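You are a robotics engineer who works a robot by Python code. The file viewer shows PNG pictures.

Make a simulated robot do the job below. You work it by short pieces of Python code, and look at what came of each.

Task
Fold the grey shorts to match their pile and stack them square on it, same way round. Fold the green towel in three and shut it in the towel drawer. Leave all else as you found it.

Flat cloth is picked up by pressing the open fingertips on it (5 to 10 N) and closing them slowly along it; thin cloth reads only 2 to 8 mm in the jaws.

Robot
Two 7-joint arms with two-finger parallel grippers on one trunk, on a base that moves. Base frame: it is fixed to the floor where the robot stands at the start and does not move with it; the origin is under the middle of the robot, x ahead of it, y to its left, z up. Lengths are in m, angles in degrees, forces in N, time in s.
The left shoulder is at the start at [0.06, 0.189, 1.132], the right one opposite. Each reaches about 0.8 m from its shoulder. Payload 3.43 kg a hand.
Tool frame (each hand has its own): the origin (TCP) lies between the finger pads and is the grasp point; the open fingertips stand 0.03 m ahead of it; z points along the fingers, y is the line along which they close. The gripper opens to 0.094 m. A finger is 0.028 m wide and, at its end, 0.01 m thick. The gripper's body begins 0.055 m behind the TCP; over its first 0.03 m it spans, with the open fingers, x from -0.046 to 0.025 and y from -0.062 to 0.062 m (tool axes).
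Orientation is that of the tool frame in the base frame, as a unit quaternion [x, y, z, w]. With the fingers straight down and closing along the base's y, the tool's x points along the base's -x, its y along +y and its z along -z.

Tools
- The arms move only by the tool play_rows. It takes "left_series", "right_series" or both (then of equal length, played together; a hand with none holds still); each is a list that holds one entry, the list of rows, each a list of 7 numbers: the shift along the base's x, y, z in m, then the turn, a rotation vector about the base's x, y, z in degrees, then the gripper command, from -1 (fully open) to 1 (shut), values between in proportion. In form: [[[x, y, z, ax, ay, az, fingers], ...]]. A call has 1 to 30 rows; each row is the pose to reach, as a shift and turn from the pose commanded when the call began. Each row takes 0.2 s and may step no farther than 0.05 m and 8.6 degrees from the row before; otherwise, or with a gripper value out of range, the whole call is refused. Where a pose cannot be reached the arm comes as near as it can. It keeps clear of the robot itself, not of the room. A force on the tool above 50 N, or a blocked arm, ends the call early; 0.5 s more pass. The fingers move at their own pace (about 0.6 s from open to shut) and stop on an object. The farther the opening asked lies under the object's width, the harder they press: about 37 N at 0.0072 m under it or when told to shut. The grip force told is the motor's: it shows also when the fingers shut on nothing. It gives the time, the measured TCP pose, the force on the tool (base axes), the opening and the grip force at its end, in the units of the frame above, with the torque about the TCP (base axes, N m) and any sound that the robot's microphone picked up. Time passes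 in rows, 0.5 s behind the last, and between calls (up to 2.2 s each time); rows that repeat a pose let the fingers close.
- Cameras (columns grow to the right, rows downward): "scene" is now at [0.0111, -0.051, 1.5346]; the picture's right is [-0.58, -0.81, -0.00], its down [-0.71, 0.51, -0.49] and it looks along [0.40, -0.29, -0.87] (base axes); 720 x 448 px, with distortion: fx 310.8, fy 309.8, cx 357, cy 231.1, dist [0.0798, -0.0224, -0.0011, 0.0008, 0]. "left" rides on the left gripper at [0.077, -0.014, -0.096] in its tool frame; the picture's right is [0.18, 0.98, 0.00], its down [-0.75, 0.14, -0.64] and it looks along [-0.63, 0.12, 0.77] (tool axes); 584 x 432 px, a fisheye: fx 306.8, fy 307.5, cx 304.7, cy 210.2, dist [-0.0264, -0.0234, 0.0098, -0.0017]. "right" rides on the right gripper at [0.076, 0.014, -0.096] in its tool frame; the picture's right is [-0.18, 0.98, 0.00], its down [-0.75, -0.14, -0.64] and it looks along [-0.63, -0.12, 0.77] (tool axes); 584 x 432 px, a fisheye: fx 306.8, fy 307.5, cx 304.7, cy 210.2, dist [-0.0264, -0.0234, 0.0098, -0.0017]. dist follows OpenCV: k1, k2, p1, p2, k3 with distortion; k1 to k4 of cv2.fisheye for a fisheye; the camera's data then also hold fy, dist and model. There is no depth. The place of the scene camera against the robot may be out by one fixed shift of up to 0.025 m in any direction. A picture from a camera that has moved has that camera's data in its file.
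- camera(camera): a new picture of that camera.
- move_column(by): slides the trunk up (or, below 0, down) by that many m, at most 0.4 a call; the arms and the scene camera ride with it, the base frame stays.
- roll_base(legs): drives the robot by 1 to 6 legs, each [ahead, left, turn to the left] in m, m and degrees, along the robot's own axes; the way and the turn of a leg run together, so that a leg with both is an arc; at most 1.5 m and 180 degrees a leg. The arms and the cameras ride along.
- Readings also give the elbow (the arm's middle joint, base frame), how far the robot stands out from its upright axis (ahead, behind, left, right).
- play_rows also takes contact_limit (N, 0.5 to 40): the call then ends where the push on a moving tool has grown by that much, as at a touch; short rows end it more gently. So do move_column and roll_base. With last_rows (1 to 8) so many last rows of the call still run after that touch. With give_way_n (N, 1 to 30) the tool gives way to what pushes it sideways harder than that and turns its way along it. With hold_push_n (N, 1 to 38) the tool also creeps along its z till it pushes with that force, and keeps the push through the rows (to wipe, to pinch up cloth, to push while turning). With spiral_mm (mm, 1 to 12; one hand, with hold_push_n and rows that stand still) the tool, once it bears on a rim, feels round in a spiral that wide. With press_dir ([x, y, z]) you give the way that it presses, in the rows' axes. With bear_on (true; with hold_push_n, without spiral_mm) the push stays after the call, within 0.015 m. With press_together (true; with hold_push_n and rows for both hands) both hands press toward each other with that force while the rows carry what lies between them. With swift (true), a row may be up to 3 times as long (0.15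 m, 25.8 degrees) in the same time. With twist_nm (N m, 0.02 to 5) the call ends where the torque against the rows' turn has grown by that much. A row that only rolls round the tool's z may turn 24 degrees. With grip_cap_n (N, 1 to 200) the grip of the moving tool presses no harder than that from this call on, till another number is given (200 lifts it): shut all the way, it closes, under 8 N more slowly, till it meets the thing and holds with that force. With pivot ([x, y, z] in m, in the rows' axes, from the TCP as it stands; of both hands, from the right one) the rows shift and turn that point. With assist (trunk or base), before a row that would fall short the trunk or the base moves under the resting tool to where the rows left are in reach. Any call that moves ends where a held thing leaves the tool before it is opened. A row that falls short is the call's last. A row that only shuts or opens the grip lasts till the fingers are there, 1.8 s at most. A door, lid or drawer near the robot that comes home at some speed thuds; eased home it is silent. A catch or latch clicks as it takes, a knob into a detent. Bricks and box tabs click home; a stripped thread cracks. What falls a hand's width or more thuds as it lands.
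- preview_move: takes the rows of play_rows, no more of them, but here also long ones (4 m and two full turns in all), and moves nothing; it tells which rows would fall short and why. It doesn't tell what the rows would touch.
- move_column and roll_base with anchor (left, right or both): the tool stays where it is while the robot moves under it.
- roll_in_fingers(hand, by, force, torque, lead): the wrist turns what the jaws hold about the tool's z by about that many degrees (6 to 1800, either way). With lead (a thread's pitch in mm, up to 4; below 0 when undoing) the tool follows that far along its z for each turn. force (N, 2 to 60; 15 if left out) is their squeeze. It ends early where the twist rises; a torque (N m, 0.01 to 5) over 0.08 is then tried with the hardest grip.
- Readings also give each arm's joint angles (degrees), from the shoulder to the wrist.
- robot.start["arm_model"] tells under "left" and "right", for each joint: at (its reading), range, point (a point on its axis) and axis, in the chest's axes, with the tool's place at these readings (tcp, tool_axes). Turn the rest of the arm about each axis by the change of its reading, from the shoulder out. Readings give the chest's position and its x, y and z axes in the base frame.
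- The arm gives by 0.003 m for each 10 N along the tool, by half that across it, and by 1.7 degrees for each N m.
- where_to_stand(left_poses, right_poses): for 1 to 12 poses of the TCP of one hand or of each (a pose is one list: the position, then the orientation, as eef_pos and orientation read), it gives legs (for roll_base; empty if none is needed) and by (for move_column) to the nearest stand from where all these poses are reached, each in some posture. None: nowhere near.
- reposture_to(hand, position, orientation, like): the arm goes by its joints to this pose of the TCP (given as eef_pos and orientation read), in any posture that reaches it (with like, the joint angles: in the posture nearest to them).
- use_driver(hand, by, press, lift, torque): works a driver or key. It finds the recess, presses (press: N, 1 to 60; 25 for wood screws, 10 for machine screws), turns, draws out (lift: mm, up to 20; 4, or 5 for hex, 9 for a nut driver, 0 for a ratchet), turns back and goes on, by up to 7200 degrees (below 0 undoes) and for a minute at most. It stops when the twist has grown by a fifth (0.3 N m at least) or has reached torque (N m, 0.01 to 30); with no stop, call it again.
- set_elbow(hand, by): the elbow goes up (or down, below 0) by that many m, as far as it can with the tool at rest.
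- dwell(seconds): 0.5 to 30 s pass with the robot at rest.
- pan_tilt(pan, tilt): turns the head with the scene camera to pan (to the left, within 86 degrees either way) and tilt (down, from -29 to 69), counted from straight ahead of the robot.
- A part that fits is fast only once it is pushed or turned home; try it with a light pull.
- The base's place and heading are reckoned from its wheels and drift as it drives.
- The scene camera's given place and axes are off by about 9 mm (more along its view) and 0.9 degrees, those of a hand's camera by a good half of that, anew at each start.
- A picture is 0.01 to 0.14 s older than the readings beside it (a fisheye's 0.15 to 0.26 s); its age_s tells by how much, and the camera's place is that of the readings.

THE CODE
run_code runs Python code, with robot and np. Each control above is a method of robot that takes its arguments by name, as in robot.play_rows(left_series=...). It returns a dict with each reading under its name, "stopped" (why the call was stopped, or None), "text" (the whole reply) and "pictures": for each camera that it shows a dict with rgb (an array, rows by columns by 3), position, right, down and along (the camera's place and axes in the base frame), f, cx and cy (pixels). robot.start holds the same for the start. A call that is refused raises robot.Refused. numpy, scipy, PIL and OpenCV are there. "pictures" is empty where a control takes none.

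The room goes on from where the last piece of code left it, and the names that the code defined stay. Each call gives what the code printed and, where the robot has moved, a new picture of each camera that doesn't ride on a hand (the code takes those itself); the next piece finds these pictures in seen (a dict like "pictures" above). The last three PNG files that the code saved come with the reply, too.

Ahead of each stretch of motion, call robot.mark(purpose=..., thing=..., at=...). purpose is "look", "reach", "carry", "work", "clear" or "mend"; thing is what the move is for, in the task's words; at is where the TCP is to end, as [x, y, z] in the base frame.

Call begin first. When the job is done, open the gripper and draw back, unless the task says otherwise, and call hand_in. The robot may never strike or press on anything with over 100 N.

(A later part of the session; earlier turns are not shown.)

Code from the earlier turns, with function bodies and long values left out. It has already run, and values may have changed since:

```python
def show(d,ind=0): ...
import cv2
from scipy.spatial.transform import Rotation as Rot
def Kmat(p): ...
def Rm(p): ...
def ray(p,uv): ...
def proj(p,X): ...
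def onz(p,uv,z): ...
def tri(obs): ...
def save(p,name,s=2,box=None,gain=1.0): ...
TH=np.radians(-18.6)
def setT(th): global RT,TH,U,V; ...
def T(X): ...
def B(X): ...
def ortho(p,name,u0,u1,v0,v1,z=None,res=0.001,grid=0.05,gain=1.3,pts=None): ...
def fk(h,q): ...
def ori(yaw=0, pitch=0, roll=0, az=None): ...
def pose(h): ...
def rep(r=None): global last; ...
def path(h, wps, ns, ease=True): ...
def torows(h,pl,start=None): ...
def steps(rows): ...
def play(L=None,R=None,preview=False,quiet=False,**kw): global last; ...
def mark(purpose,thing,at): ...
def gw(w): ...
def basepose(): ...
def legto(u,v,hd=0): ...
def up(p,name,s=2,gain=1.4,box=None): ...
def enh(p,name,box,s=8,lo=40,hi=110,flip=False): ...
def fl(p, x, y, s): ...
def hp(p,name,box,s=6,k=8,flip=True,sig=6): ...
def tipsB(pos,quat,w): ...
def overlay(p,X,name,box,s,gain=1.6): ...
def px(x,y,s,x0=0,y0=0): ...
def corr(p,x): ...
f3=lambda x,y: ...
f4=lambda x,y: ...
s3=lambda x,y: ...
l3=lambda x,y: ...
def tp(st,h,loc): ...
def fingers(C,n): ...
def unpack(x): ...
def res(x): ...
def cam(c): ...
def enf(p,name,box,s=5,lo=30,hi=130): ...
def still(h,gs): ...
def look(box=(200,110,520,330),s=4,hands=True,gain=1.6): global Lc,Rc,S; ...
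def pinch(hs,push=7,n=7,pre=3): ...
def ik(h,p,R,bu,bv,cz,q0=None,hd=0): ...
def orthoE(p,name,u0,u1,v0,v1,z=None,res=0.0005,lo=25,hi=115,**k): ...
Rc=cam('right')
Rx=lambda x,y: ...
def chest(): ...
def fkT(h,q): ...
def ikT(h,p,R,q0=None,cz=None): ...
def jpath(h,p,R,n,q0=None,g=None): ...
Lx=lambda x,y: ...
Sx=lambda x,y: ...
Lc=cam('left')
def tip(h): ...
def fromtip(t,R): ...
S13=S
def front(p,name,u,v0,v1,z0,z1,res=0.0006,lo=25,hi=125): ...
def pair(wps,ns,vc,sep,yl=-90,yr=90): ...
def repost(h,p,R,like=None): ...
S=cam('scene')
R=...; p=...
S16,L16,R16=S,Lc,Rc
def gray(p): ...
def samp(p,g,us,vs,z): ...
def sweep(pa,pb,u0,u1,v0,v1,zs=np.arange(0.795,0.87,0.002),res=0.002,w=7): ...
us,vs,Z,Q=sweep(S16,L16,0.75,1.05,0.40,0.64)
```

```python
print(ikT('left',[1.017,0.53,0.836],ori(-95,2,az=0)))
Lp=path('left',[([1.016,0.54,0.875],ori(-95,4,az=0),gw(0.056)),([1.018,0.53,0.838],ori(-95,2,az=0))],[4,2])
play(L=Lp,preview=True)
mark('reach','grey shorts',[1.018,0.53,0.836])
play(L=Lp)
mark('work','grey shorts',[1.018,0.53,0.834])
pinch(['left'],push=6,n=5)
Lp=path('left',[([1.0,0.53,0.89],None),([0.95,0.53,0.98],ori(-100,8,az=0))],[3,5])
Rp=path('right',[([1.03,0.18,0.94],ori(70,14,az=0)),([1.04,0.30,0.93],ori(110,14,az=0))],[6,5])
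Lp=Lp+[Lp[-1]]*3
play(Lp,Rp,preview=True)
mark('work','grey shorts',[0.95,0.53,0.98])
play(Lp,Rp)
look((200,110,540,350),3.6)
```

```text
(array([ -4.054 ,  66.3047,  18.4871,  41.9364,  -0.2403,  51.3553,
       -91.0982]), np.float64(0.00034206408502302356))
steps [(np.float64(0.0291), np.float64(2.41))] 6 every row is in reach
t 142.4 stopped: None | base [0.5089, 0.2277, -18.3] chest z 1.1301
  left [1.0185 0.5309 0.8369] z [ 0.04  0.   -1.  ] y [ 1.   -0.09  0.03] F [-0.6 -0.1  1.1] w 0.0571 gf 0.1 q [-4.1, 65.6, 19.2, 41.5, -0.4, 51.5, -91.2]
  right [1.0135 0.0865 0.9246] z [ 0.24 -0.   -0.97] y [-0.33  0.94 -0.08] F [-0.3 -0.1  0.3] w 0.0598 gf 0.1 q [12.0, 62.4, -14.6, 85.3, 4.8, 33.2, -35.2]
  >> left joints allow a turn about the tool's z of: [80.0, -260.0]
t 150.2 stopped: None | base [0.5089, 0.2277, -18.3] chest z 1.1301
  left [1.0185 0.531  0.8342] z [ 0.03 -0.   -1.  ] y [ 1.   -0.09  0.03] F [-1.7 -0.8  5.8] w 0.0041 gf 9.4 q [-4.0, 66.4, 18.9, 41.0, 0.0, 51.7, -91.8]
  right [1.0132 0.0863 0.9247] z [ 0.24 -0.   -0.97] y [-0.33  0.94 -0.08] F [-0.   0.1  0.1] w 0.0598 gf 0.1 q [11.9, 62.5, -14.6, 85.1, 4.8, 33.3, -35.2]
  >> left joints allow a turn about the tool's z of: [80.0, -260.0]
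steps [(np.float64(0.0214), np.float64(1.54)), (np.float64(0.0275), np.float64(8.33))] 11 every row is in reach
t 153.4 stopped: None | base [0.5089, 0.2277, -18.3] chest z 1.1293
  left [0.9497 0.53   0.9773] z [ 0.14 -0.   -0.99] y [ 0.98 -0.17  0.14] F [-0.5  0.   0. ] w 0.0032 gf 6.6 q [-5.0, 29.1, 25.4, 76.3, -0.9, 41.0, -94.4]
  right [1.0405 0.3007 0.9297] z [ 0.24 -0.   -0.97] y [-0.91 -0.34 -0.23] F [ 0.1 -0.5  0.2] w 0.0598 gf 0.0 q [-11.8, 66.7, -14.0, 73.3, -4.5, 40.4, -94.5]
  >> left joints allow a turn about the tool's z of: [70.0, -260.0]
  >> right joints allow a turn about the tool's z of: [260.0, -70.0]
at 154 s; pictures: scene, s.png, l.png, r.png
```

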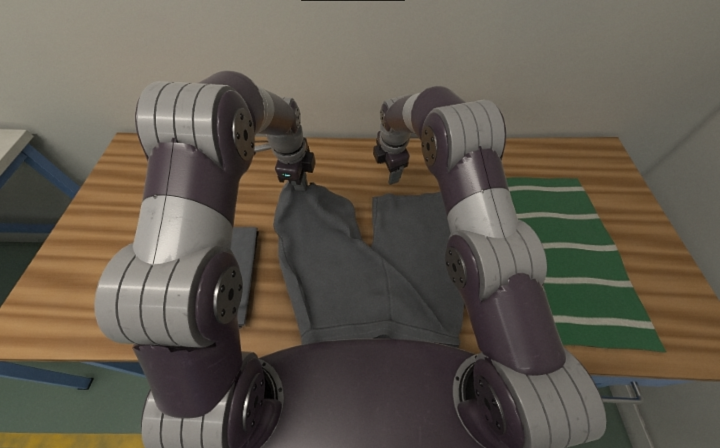

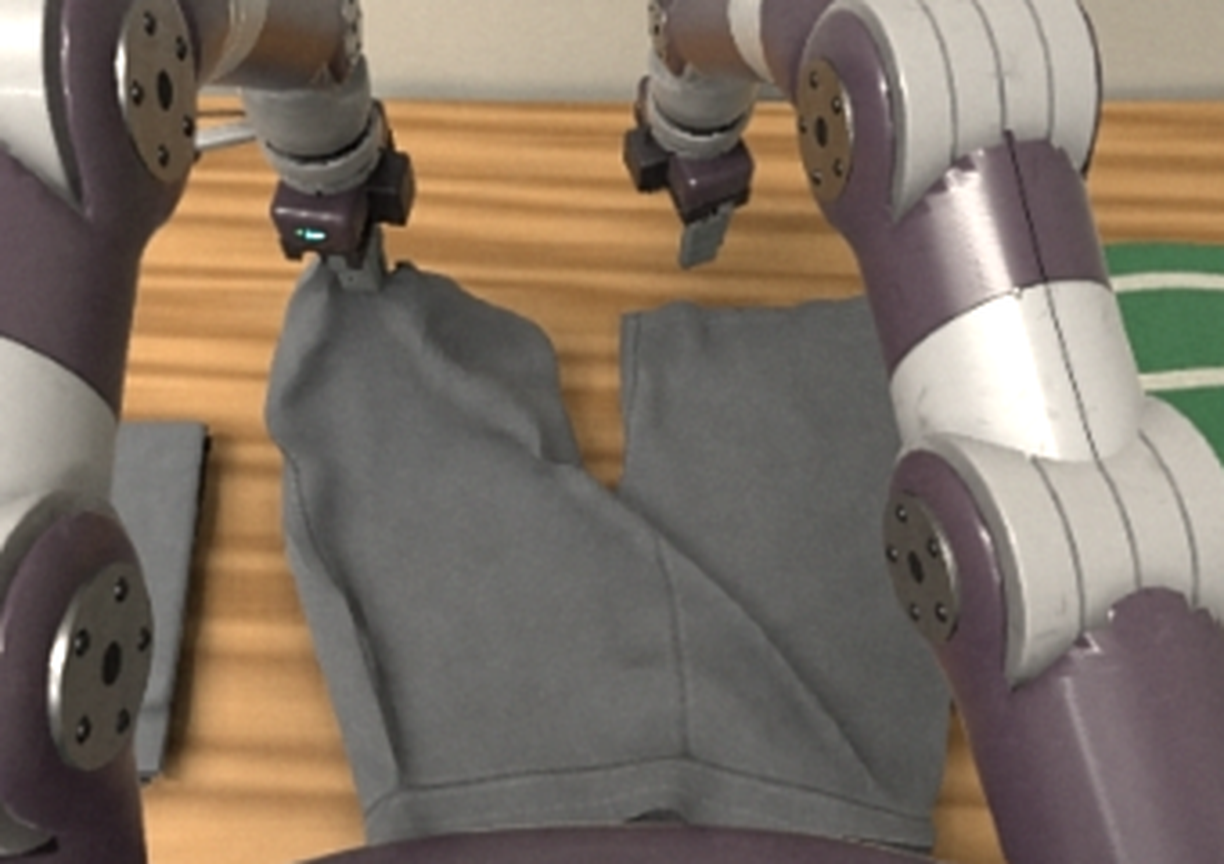

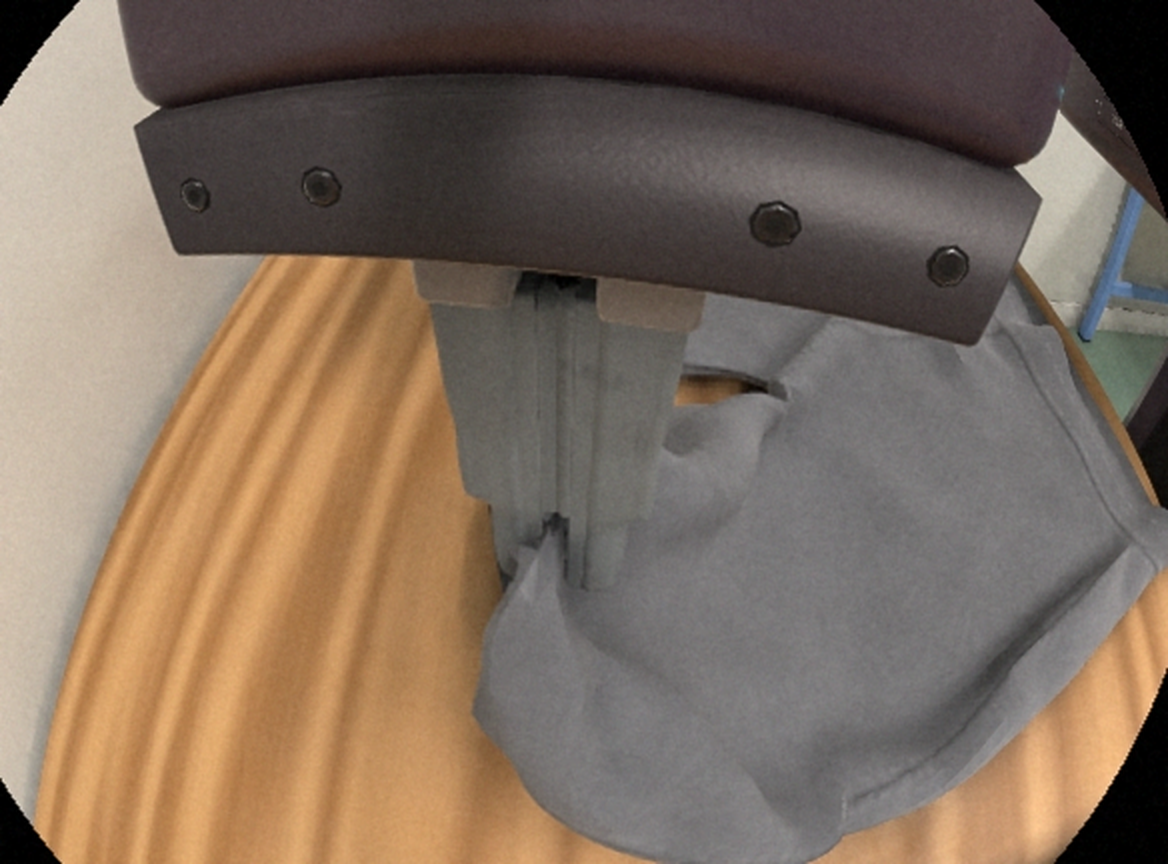

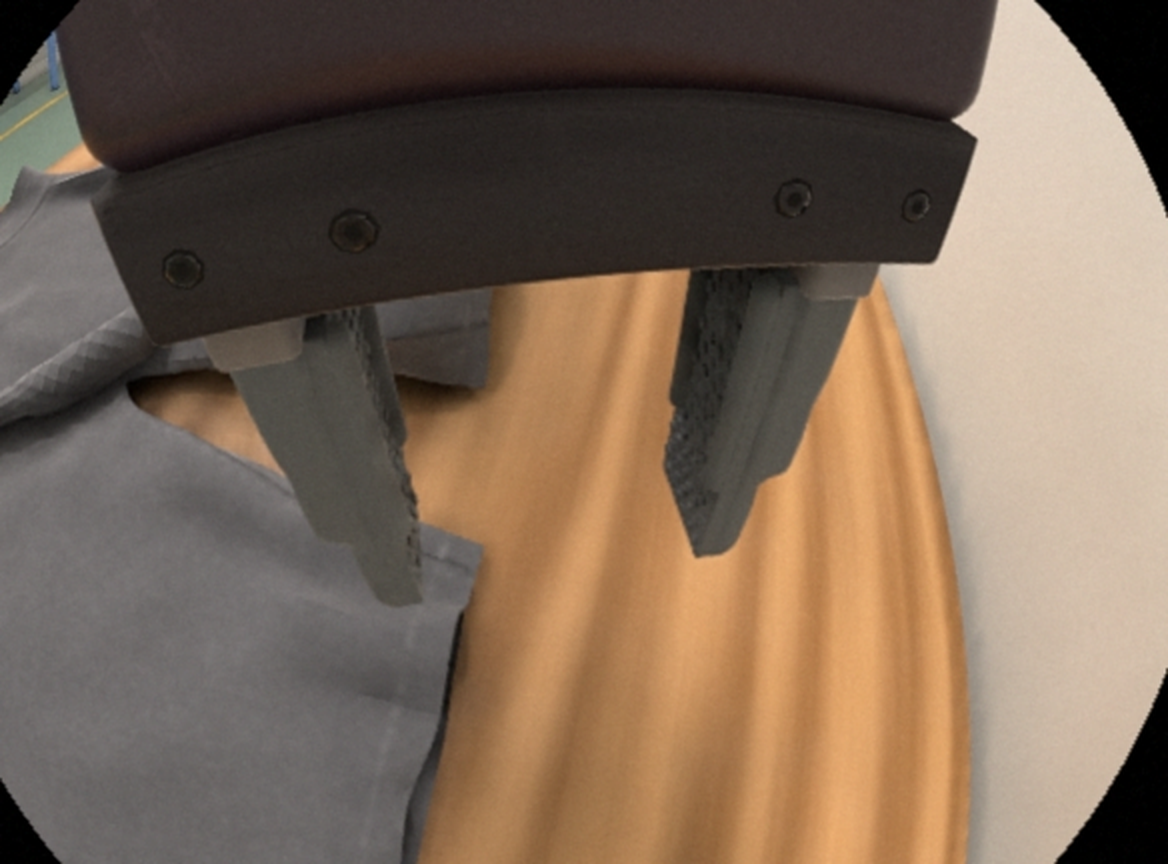

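```python
Rg=Rot.from_euler('y',-18,degrees=True)*ori(112,32)
print(ikT('right',[1.05,0.35,0.91],Rg))
Rp=path('right',[([1.05,0.35,0.91],Rg,-1)],[5]);play(R=Rp,preview=True)
mark('look','grey shorts',[1.05,0.35,0.91])
play(R=Rp)
Rc=cam('right');up(Rc,'r.png',2,1.6)
```

```text
(array([  -6.1034,   76.394 ,  -12.3053,   59.168 ,   36.6864,   52.    ,
       -131.5364]), np.float64(7.991154773145241))
steps [(np.float64(0.0108), np.float64(6.18))] 5 right hand would fall short: row 5 (row 5: joint 6 at its end (1 is at the shoulder); short by 0.004 m and 2.0 degrees; another posture of the arm reaches the last pose; with assist the robot looks for a place from which the rows are in reach)
t 155.1 stopped: None | base [0.5089, 0.2277, -18.3] chest z 1.1293
  left [0.9494 0.5299 0.9774] z [ 0.14 -0.   -0.99] y [ 0.98 -0.17  0.14] F [-0.6  0.1  0.1] w 0.0032 gf 6.8 q [-5.0, 29.1, 25.4, 76.4, -0.9, 41.0, -94.4]
  right [1.0482 0.3467 0.9115] z [ 0.09  0.46 -0.88] y [-0.88 -0.37 -0.29] F [ 0.2 -0.   0. ] w 0.0938 gf 0.1 q [-6.2, 77.7, -14.5, 57.8, 33.1, 54.4, -128.2]
  >> right hand out of reach, approached as far as the arm can: row 5 (row 5: joint 6 at its end (1 is at the shoulder); short by 0.004 m and 2.0 degrees)
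  >> right joints allow a turn about the tool's z of: [300.0, -40.0]
at 155 s; pictures: scene, r.png
```

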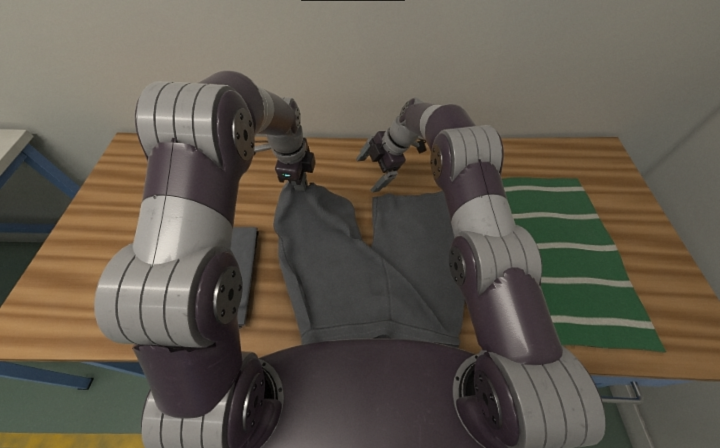

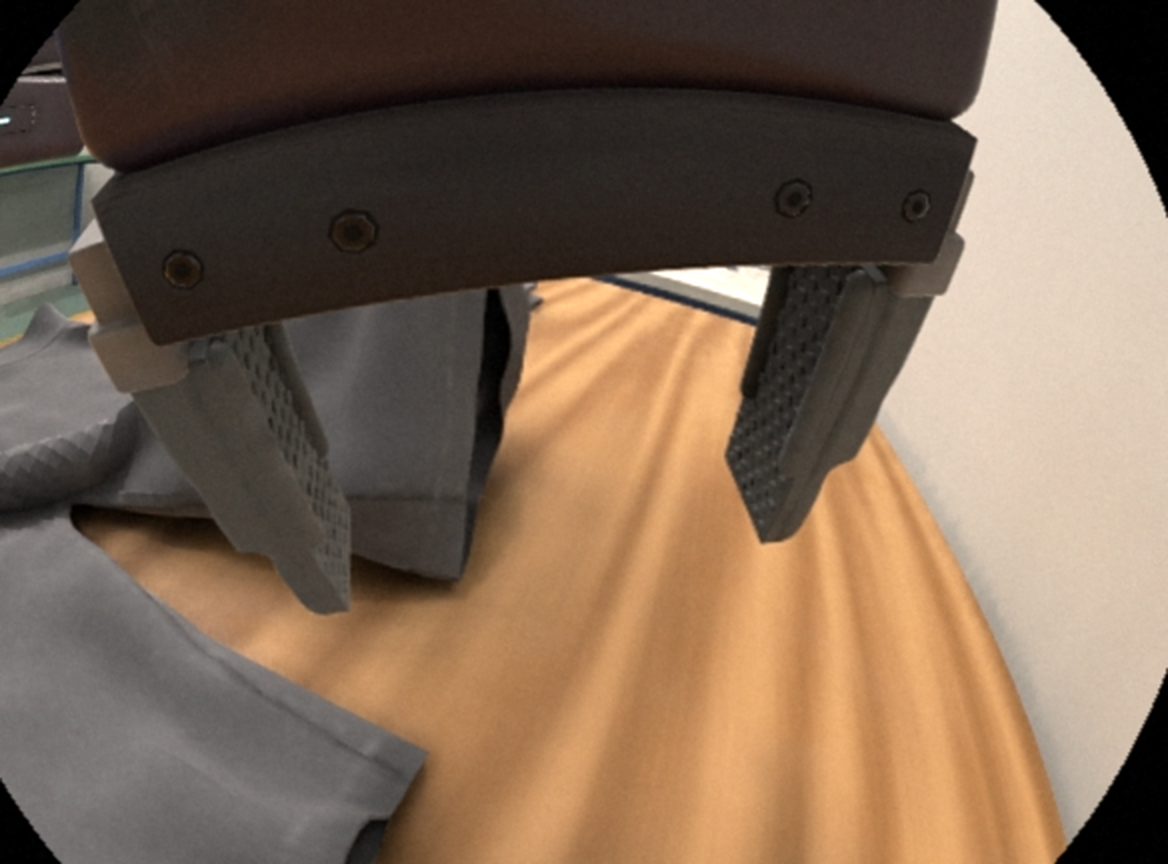

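```python
R17=cam('right');L17=cam('left')
enf(R17,'a.png',(190,130,300,300),6,10,110)
enf(L17,'b.png',(220,230,480,432),4.5,50,130)
```

```text
at 155 s; pictures: a.png, b.png
```

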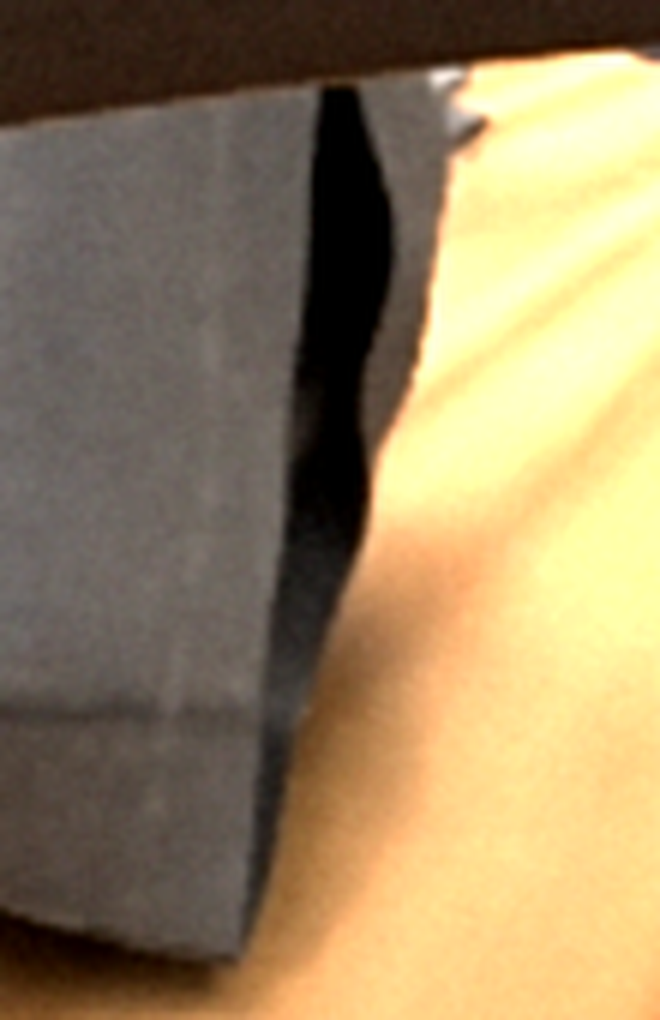

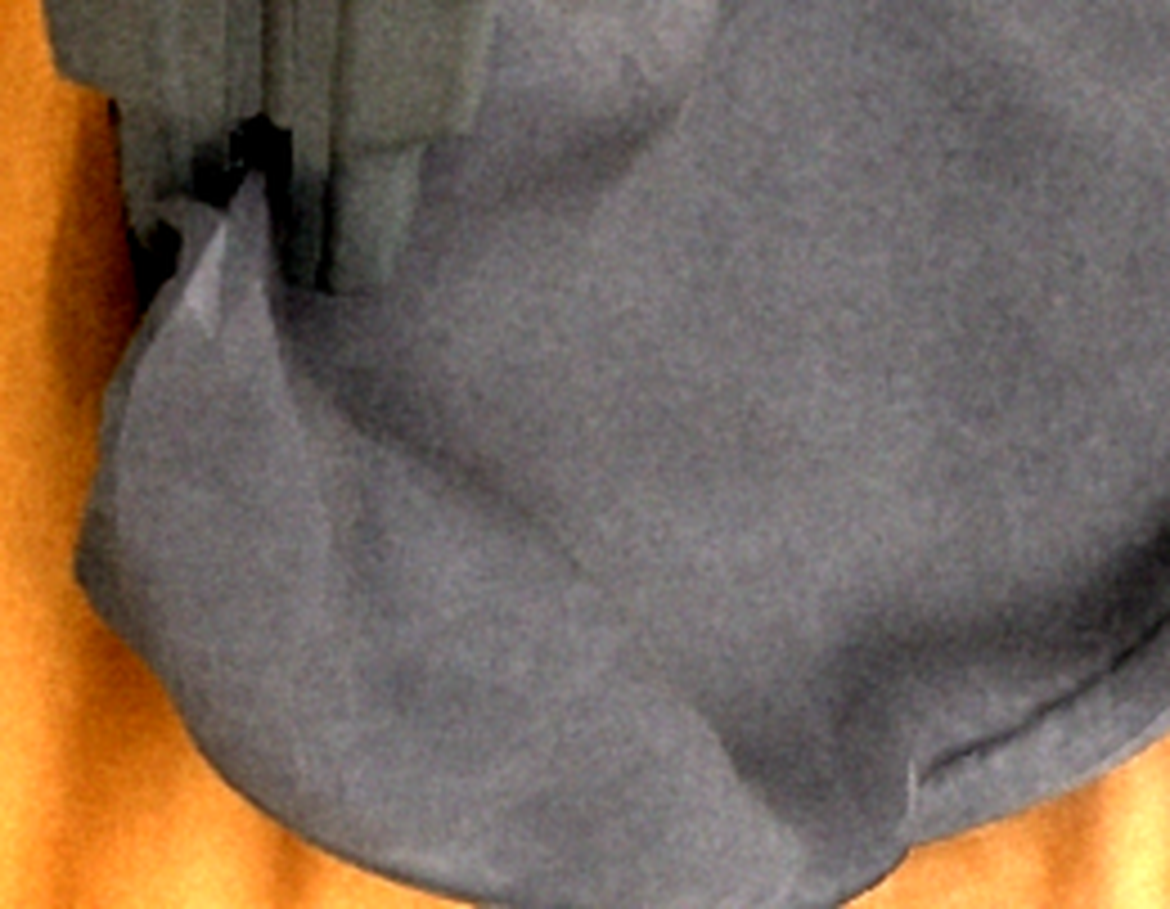

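```python
def P7(p,R): return [float(x) for x in B(p)]+[float(x) for x in (Rot.from_euler('z',TH)*R).as_quat()]
def wts(L,R):
    r=robot.where_to_stand(left_poses=[P7(*x) for x in L],right_poses=[P7(*x) for x in R]);print(r['text'])
W0=[0.64,0.165,0.835];H0=[1.07,0.08,0.835];W1=[0.64,0.51,0.85];H1=[1.07,0.62,0.85]
print('B start');wts([(W0,ori(0,0))],[(H0,ori(0,12))])
print('B end');wts([(W1,ori(0,0))],[(H1,ori(0,20))])
print('A start');wts([(H0,ori(0,12))],[(W0,ori(0,0))])
print('A end');wts([(H1,ori(0,20))],[(W1,ori(0,0))])
def rel(p,bu,bv,hd): return Rot.from_euler('z',-hd,degrees=True).apply(np.array(p)-[bu,bv,0])[:2].round(2)
for nm,hw,hh,W,H,st,pt in [('B0','left','right',W0,H0,(0.36,0.12,28),12),('B1','left','right',W1,H1,(0.36,0.37,28),25),('A0','right','left',W0,H0,(0.42,0.36,-32),15),('A1','right','left',W1,H1,(0.40,0.60,-32),10)]:
    a=ik(hw,W,ori(0,0),st[0],st[1],1.13,[0,20,40,110,0,10,0],st[2]);b=ik(hh,H,ori(0,pt),st[0],st[1],1.13,[0,60,10,60,0,30,0],st[2])
    print(nm,rel(W,*st),a[0].round(0),round(a[1],1),rel(H,*st),b[0].round(0),round(b[1],1))
```

```text
B start
legs: [[0.075, -0.375, 0.0], [0.0, 0.0, 30.0]]
by: -0.1
B end
legs: [[0.0, 0.075, 0.0], [0.0, 0.0, 30.0]]
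by: -0.1
A start
legs: [[0.075, 0.0, 0.0], [0.0, 0.0, -60.0]]
by: -0.1
A end
legs: [[0.0, 0.075, 0.0], [0.0, 0.0, -15.0]]
by: -0.1
B0 [ 0.27 -0.09] [-53.  32.  36.  96.   0.  16.  25.] 0.0 [ 0.61 -0.37] [17. 69.  8. 54. -4. 37. 13.] 0.0
B1 [ 0.31 -0.01] [-38.  26.  38. 103.  -0.  13.  10.] 0.0 [ 0.74 -0.11] [-10. 100. -12.  20. -19.  49.  47.] 23.4
A0 [ 0.29 -0.05] [-31.  22.  44. 110.   2.   3.  -3.] 0.0 [0.7  0.11] [-10.  95. -12.  31. -12.  52.  48.] 15.7
A1 [0.25 0.05] [-51.  24.  39. 106.   1.  11.  19.] 0.0 [0.56 0.37] [19. 57. 15. 68. -4. 31. 16.] 0.0
at 155 s; pictures: scene
```

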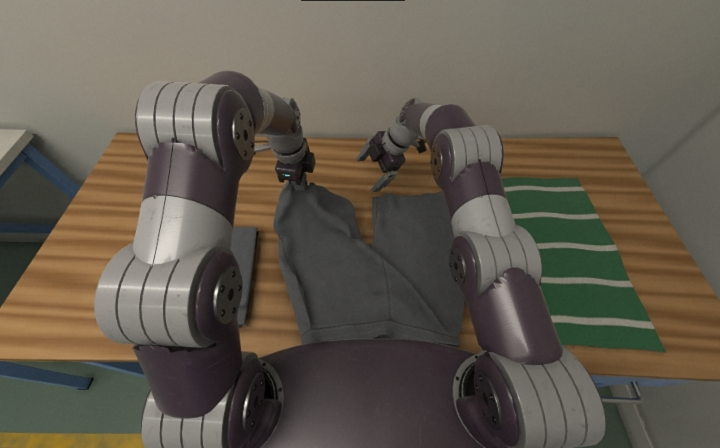

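```python
Rp=path('right',[([1.0,0.26,0.92],ori(80,12,az=0),0.3),([0.935,0.16,0.885],ori(45,3,az=0),1),([0.925,0.15,0.843],ori(40,0),1)],[5,5,2])
play(R=Rp,preview=True)
mark('reach','grey shorts',[0.925,0.15,0.836])
play(R=Rp,quiet=True)
p,R=pose('right')
r=play(R=[(p+[0,0,-0.004*i],R,1) for i in (1,2,3)],contact_limit=4)
```

```text
steps [(np.float64(0.0288), np.float64(8.66))] 12 every row is in reach
Traceback (most recent call last):
  File "code65", line 5, in <module>
    play(R=Rp,quiet=True)
    ~~~~^^^^^^^^^^^^^^^^^
  File "code6", line 50, in play
    r=robot.play_rows(**a,**kw)
Refused: row 1 steps farther than a row can; nothing moved
at 155 s; pictures: scene
```

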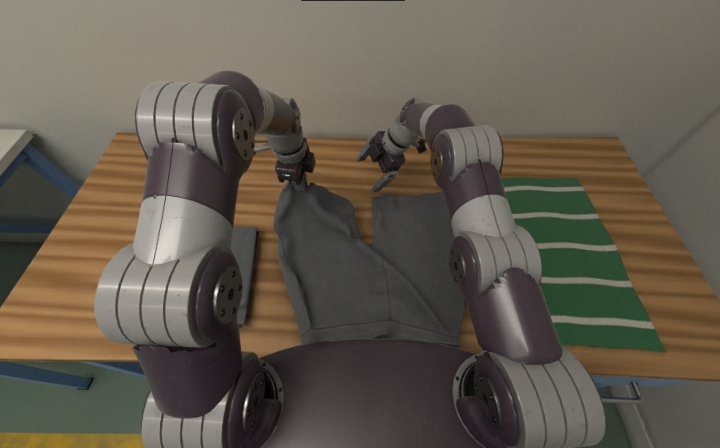

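```python
Rp=path('right',[([1.0,0.26,0.92],ori(80,12,az=0),0.3),([0.935,0.16,0.885],ori(45,3,az=0),1),([0.925,0.15,0.845],ori(40,0),1)],[6,5,2])
play(R=Rp)
p,R=pose('right')
r=play(R=[(p+[0,0,-0.004*i],R,1) for i in (1,2,3,4)],contact_limit=3)
```

```text
t 158.8 stopped: None | base [0.5089, 0.2277, -18.3] chest z 1.1293
  left [0.9496 0.5294 0.9773] z [ 0.14 -0.   -0.99] y [ 0.98 -0.17  0.14] F [-0.5  0.2  0.1] w 0.0032 gf 7.2 q [-5.0, 29.2, 25.3, 76.3, -0.9, 41.0, -94.5]
  right [0.9257 0.15   0.8456] z [ 0.  0. -1.] y [-0.64  0.77 -0.  ] F [-0.1 -0.3  0. ] w 0.0 gf 28.6 q [5.2, 59.4, -2.4, 92.5, 0.2, 30.1, -45.0]
  >> right joints allow a turn about the tool's z of: [210.0, -120.0]
t 160.3 stopped: stopped in row 4 (right hand): the force on the tool changed by as much as was asked; the commanded pose now lies on the row's line, as far along as the tool got | base [0.5089, 0.2277, -18.3] chest z 1.1293
  left [0.9496 0.5295 0.9773] z [ 0.14 -0.   -0.99] y [ 0.98 -0.17  0.14] F [-0.6  0.4  0.2] w 0.0032 gf 6.8 q [-5.0, 29.2, 25.3, 76.2, -0.9, 41.0, -94.5]
  right [0.9258 0.1499 0.8347] z [ 0.  0. -1.] y [-0.64  0.77 -0.  ] F [-0.  -0.2  1.5] w 0.0 gf 28.8 q [5.2, 60.8, -1.9, 91.5, 0.3, 29.2, -45.0]
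  >> right joints allow a turn about the tool's z of: [210.0, -120.0]
  >> stopped in row 4 (right hand): the force on the tool changed by as much as was asked; the commanded pose now lies on the row's line, as far along as the tool got
at 160 s; pictures: scene
```

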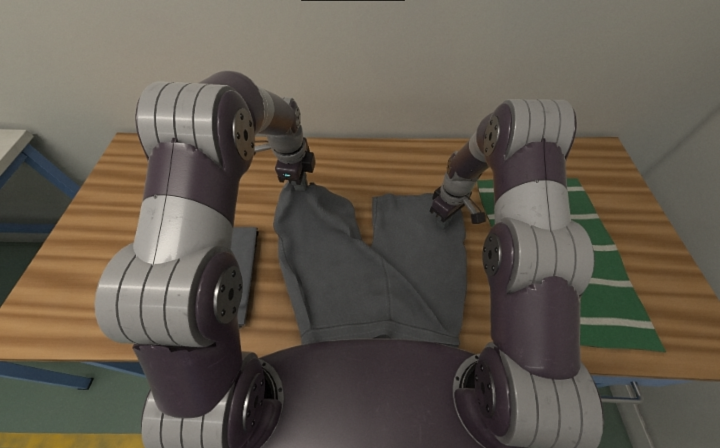

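```python
p,R=pose('right')
Rp=path('right',[(p+[0.003,-0.003,-0.0012],None),(p+[0.022,-0.026,-0.0012],None),(None,None)],[2,6,4])
Lp=path('left',[([1.005,0.575,0.935],ori(-92,8,az=0)),([1.03,0.58,0.885],ori(-88,6,az=0)),([1.038,0.548,0.843],ori(-88,5,az=0))],[5,3,4])
play(Lp,Rp,preview=True)
mark('work','grey shorts',[1.038,0.548,0.843])
play(Lp,Rp)
look((200,110,540,350),3.6)
```

```text
steps [(np.float64(0.0208), np.float64(1.53)), (np.float64(0.0068), np.float64(0.0))] 12 every row is in reach
t 163.1 stopped: None | base [0.5089, 0.2277, -18.3] chest z 1.1294
  left [1.0374 0.5476 0.843 ] z [ 0.09  0.   -1.  ] y [1.   0.04 0.09] F [-0.5  0.3  0.5] w 0.0032 gf 6.5 q [-2.3, 68.7, 13.3, 42.8, -0.2, 49.8, -85.9]
  right [0.948  0.1246 0.8343] z [ 0.  0. -1.] y [-0.64  0.77 -0.  ] F [-0.9  1.5  3.4] w 0.0 gf 28.6 q [8.1, 64.6, -3.6, 84.6, 0.4, 34.1, -48.0]
  >> left joints allow a turn about the tool's z of: [80.0, -250.0]
  >> right joints allow a turn about the tool's z of: [220.0, -120.0]
at 163 s; pictures: scene, s.png, l.png, r.png
```

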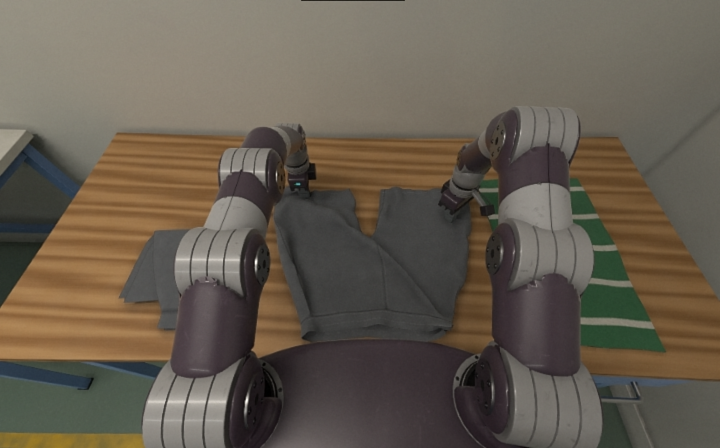

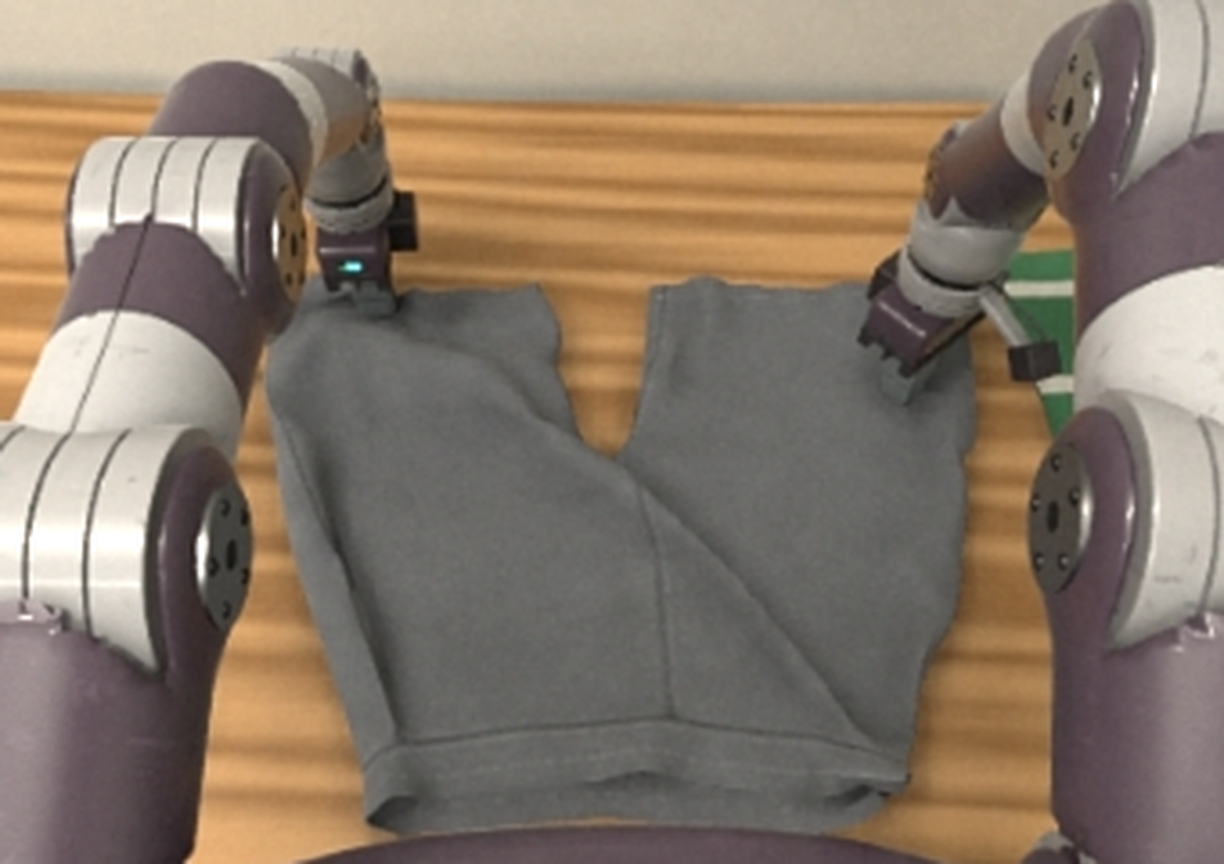

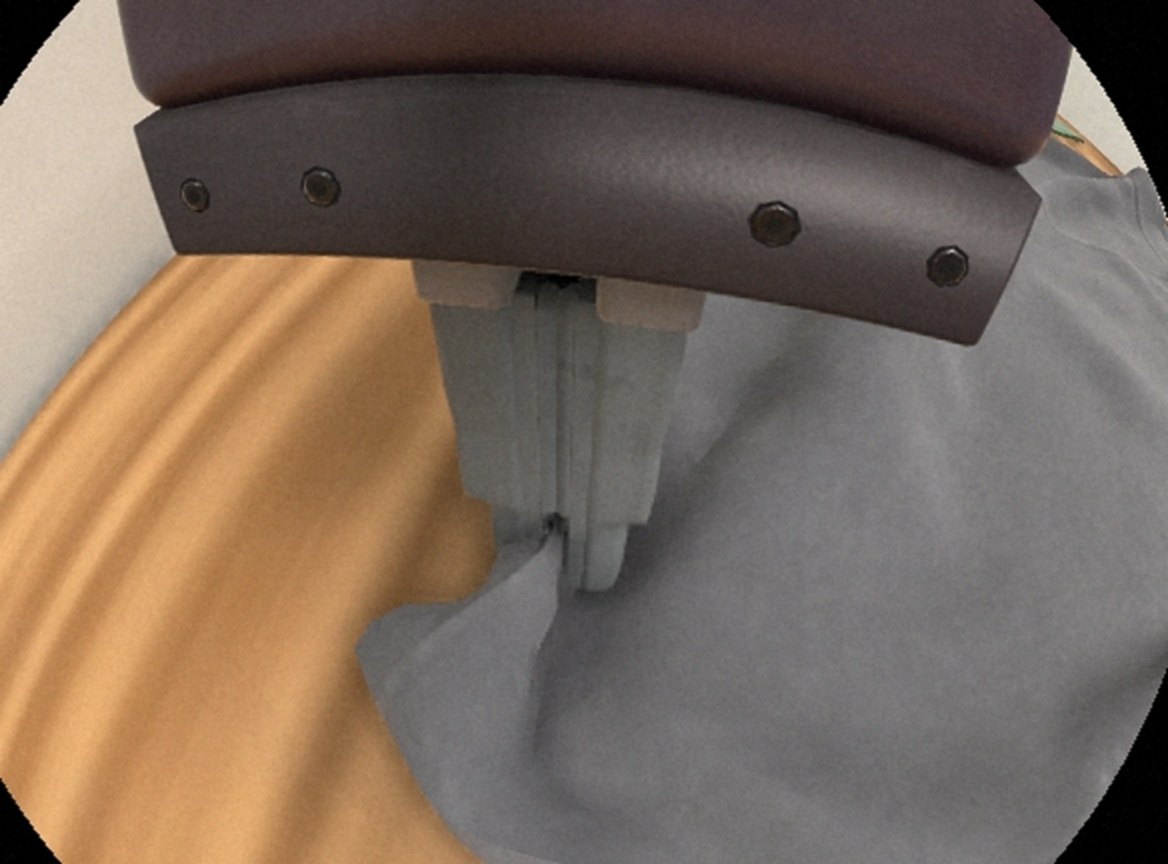

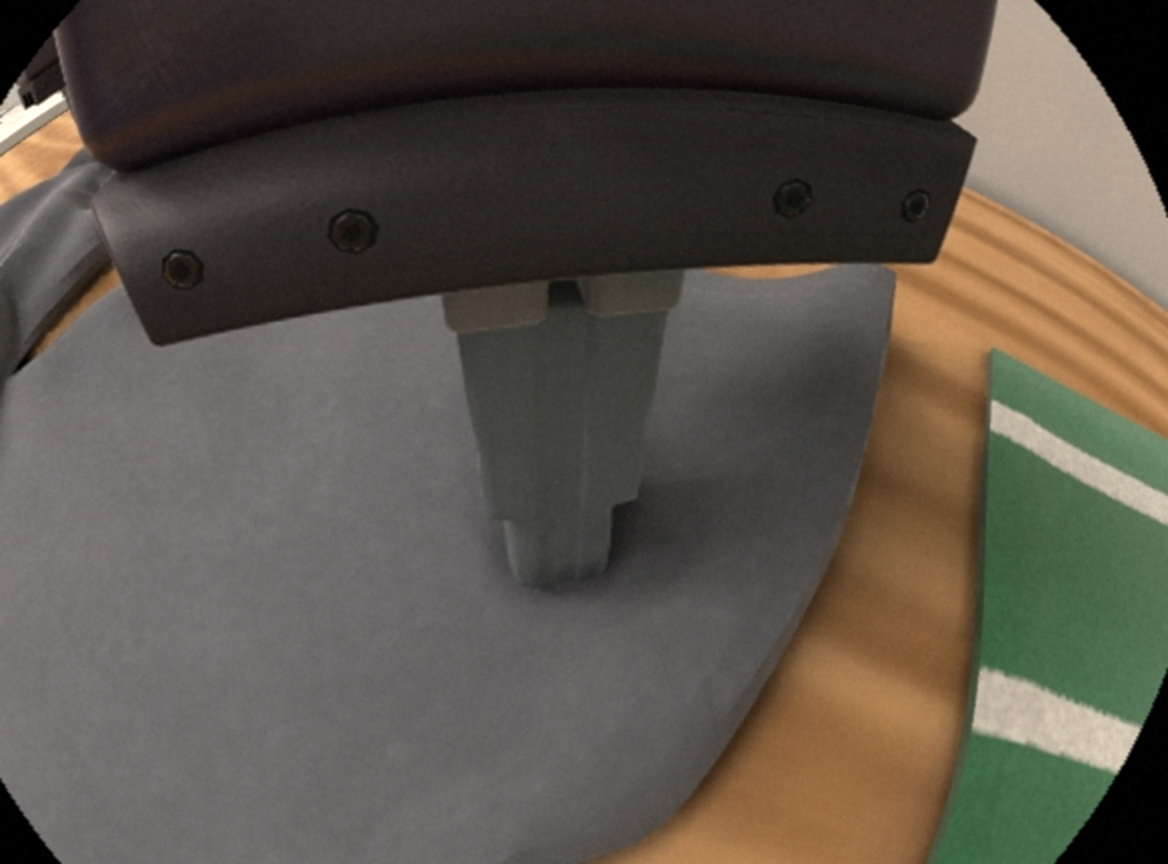

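```python
pl,Rl=pose('left');pr,Rr=pose('right')
Lp=path('left',[(pl+[0.001,0,0.001],None,gw(0.04)),(pl+[0,0.01,0.04],None,gw(0.06)),([1.03,0.60,0.94],ori(-85,12,az=0))],[2,2,3])
Rp=path('right',[(pr+[0,0,0.02],None,1),([0.90,0.07,0.92],ori(25,0),0.3),([0.80,0.03,0.96],ori(10,0),gw(0.06))],[1,3,3])
play(Lp,Rp,preview=True)
mark('clear','grey shorts',[1.03,0.60,0.94])
play(Lp,Rp)
S=cam('scene');Lc=cam('left');S18,L18=S,Lc
orthoE(S,'a.png',0.55,1.15,0.0,0.70,z=0.81,res=0.00055,lo=30,hi=120);
enf(Lc,'l.png',(150,120,584,400),3,50,135)
```

```text
steps [(np.float64(0.0263), np.float64(2.46)), (np.float64(0.0429), np.float64(5.02))] 7 every row is in reach
t 165.8 stopped: None | base [0.5089, 0.2277, -18.3] chest z 1.1295
  left [1.0302 0.6008 0.9405] z [ 0.2  -0.   -0.98] y [0.98 0.08 0.2 ] F [-0.1  0.4  0.4] w 0.0597 gf 0.1 q [3.5, 48.6, 18.4, 56.9, 1.4, 44.3, -90.2]
  right [0.7991 0.0292 0.959 ] z [-0.  0. -1.] y [-0.18  0.98  0.  ] F [-0.3 -0.   0. ] w 0.06 gf 0.0 q [26.2, 31.7, 0.8, 116.9, 0.2, 30.8, -35.9]
  >> left joints allow a turn about the tool's z of: [80.0, -260.0]
  >> right joints allow a turn about the tool's z of: [200.0, -130.0]
at 166 s; pictures: scene, a.png, l.png
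```

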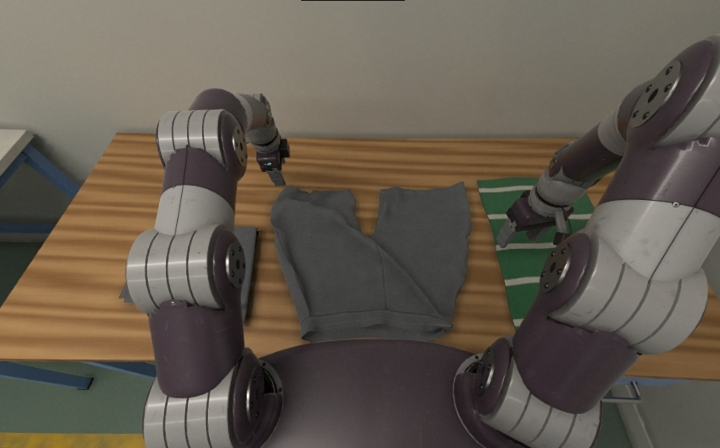

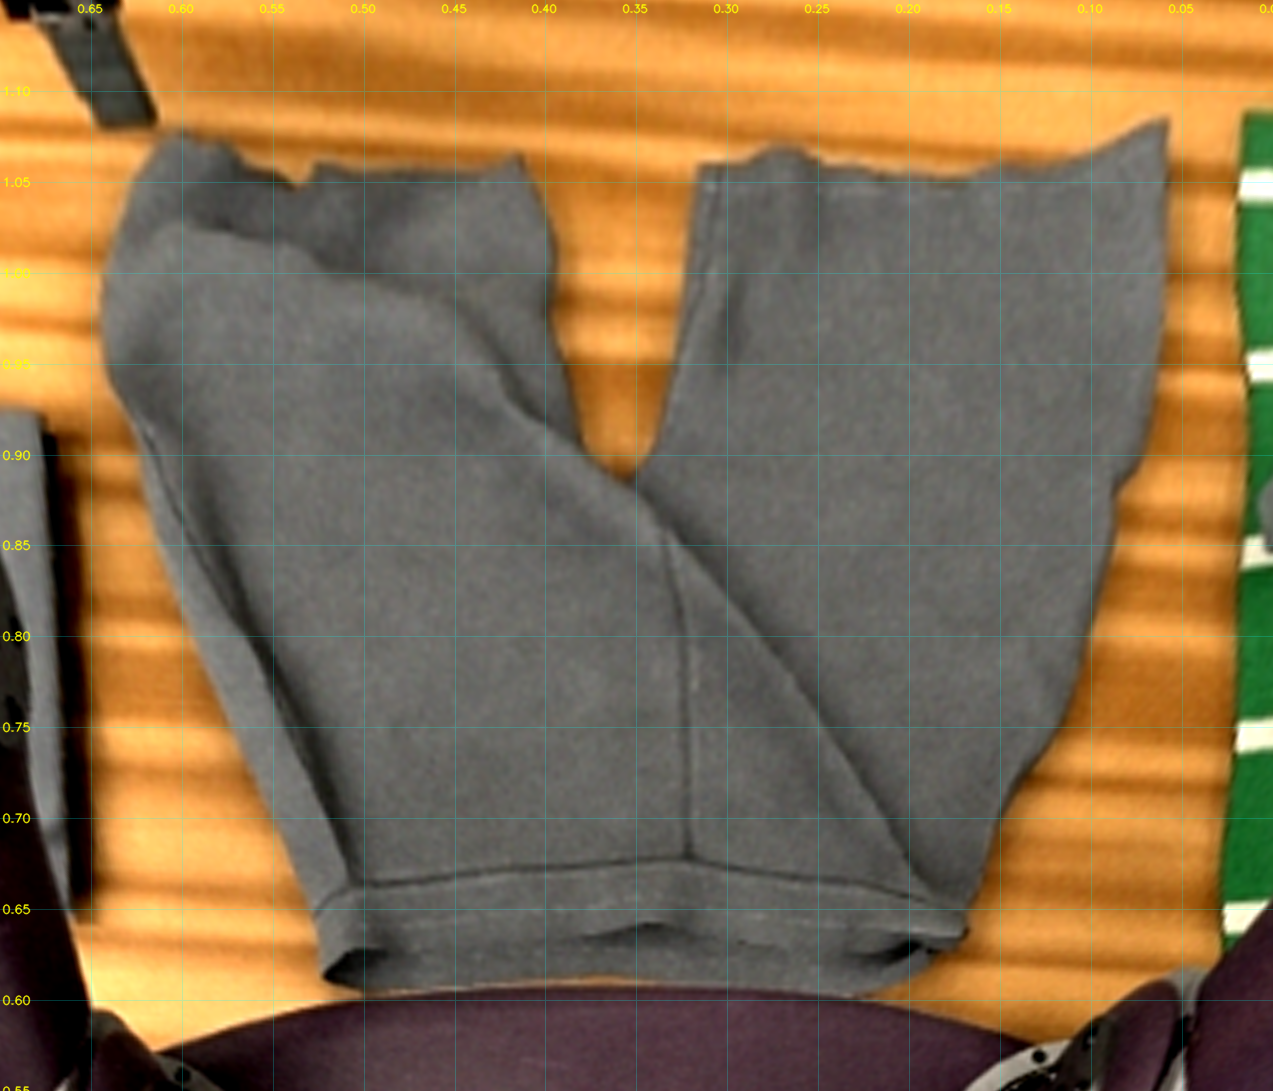

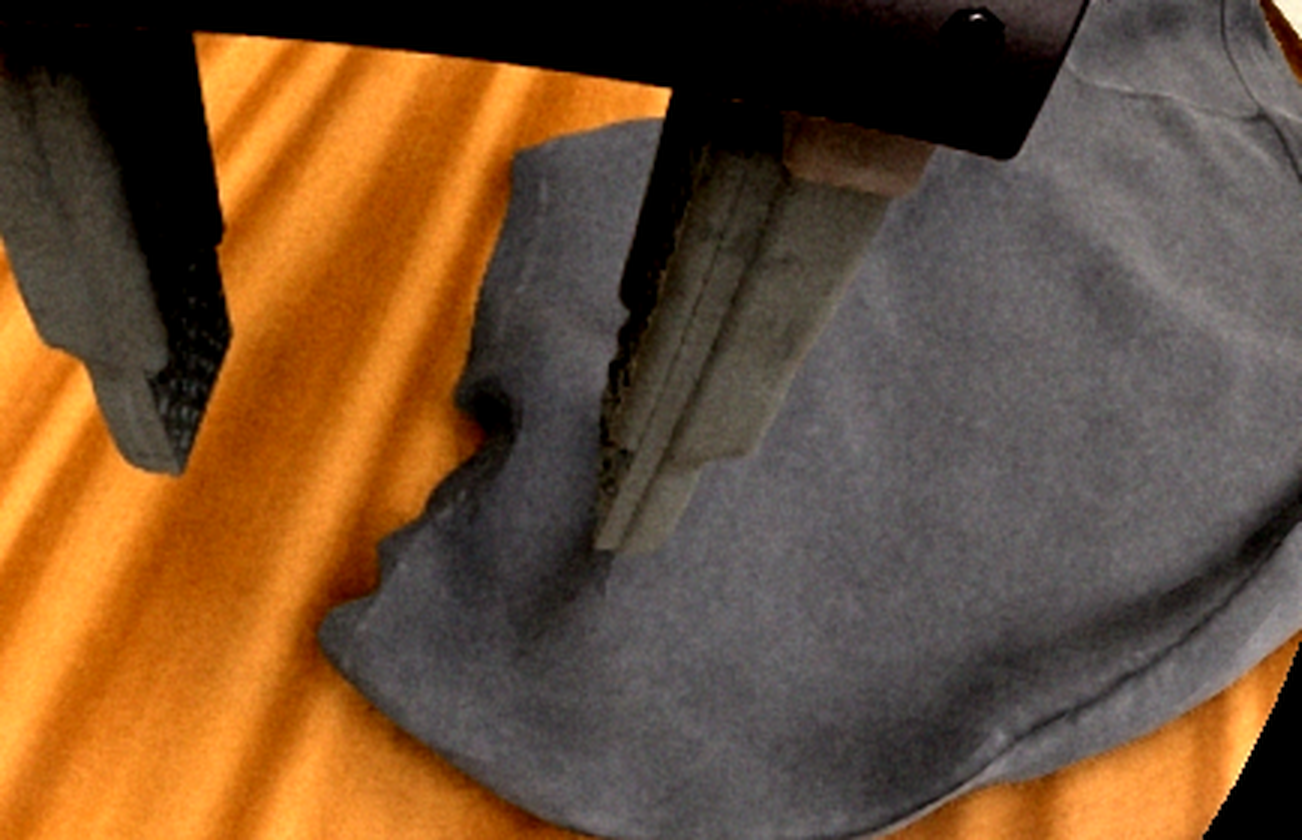

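```python
best=None
for fw in (25,30,35):
  for ln in (15,22,28):
    Rg=Rot.from_euler('y',-fw,degrees=True)*ori(-115,ln);q,e=ikT('left',[1.125,0.63,0.865],Rg)
    print(fw,ln,q.round(0),round(e,1),np.array([1.125,0.63,0.865])+Rg.apply([0.077,-0.014,-0.096]))
```

```text
25 15 [  10.   93.  -12.   30.   21.   52. -138.] 13.0 [1.1207 0.7258 0.9433]
25 22 [  12.   92.  -12.   34.   27.   52. -144.] 25.6 [1.1292 0.7332 0.9333]
25 28 [  13.   91.  -12.   37.   32.   52. -148.] 37.5 [1.1363 0.7384 0.9239]
30 15 [  11.   95.  -12.   26.   22.   52. -140.] 1.9 [1.1139 0.7258 0.9427]
30 22 [  12.   93.  -12.   31.   29.   52. -147.] 14.8 [1.1232 0.7332 0.9334]
30 28 [  13.   92.  -12.   35.   34.   52. -152.] 27.0 [1.1311 0.7384 0.9246]
35 15 [  11.   80.    9.   26.   28.   43. -148.] 0.0 [1.1072 0.7258 0.9414]
35 22 [  13.   95.  -12.   28.   32.   52. -150.] 4.4 [1.1173 0.7332 0.933 ]
35 28 [  14.   93.  -12.   33.   37.   52. -155.] 16.9 [1.1259 0.7384 0.9249]
at 166 s; pictures: none, as the robot has not moved
```

```python
Rg=Rot.from_euler('y',-36,degrees=True)*ori(-115,20)
Lp=path('left',[([1.125,0.635,0.875],Rg,gw(0.08))],[6]);play(L=Lp,preview=True)
mark('look','grey shorts',[1.125,0.635,0.875])
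play(L=Lp)
Lc=cam('left');L19=Lc;up(Lc,'l.png',2.2,1.6)
```

```text
steps [(np.float64(0.02), np.float64(6.82))] 6 every row is in reach
t 167.5 stopped: None | base [0.5089, 0.2277, -18.3] chest z 1.1294
  left [1.1249 0.6357 0.8748] z [ 0.43 -0.31 -0.85] y [ 0.73 -0.43  0.53] F [-0.1  0.3  0.3] w 0.0804 gf 0.0 q [12.7, 85.8, 2.6, 21.8, 30.6, 51.4, -149.7]
  right [0.7991 0.0296 0.9591] z [-0.  0. -1.] y [-0.18  0.98  0.  ] F [-0.3 -0.2  0.2] w 0.06 gf 0.1 q [26.2, 31.5, 0.8, 117.1, 0.2, 30.7, -36.0]
  >> left joints allow a turn about the tool's z of: [20.0, -320.0]
at 168 s; pictures: scene, l.png
```

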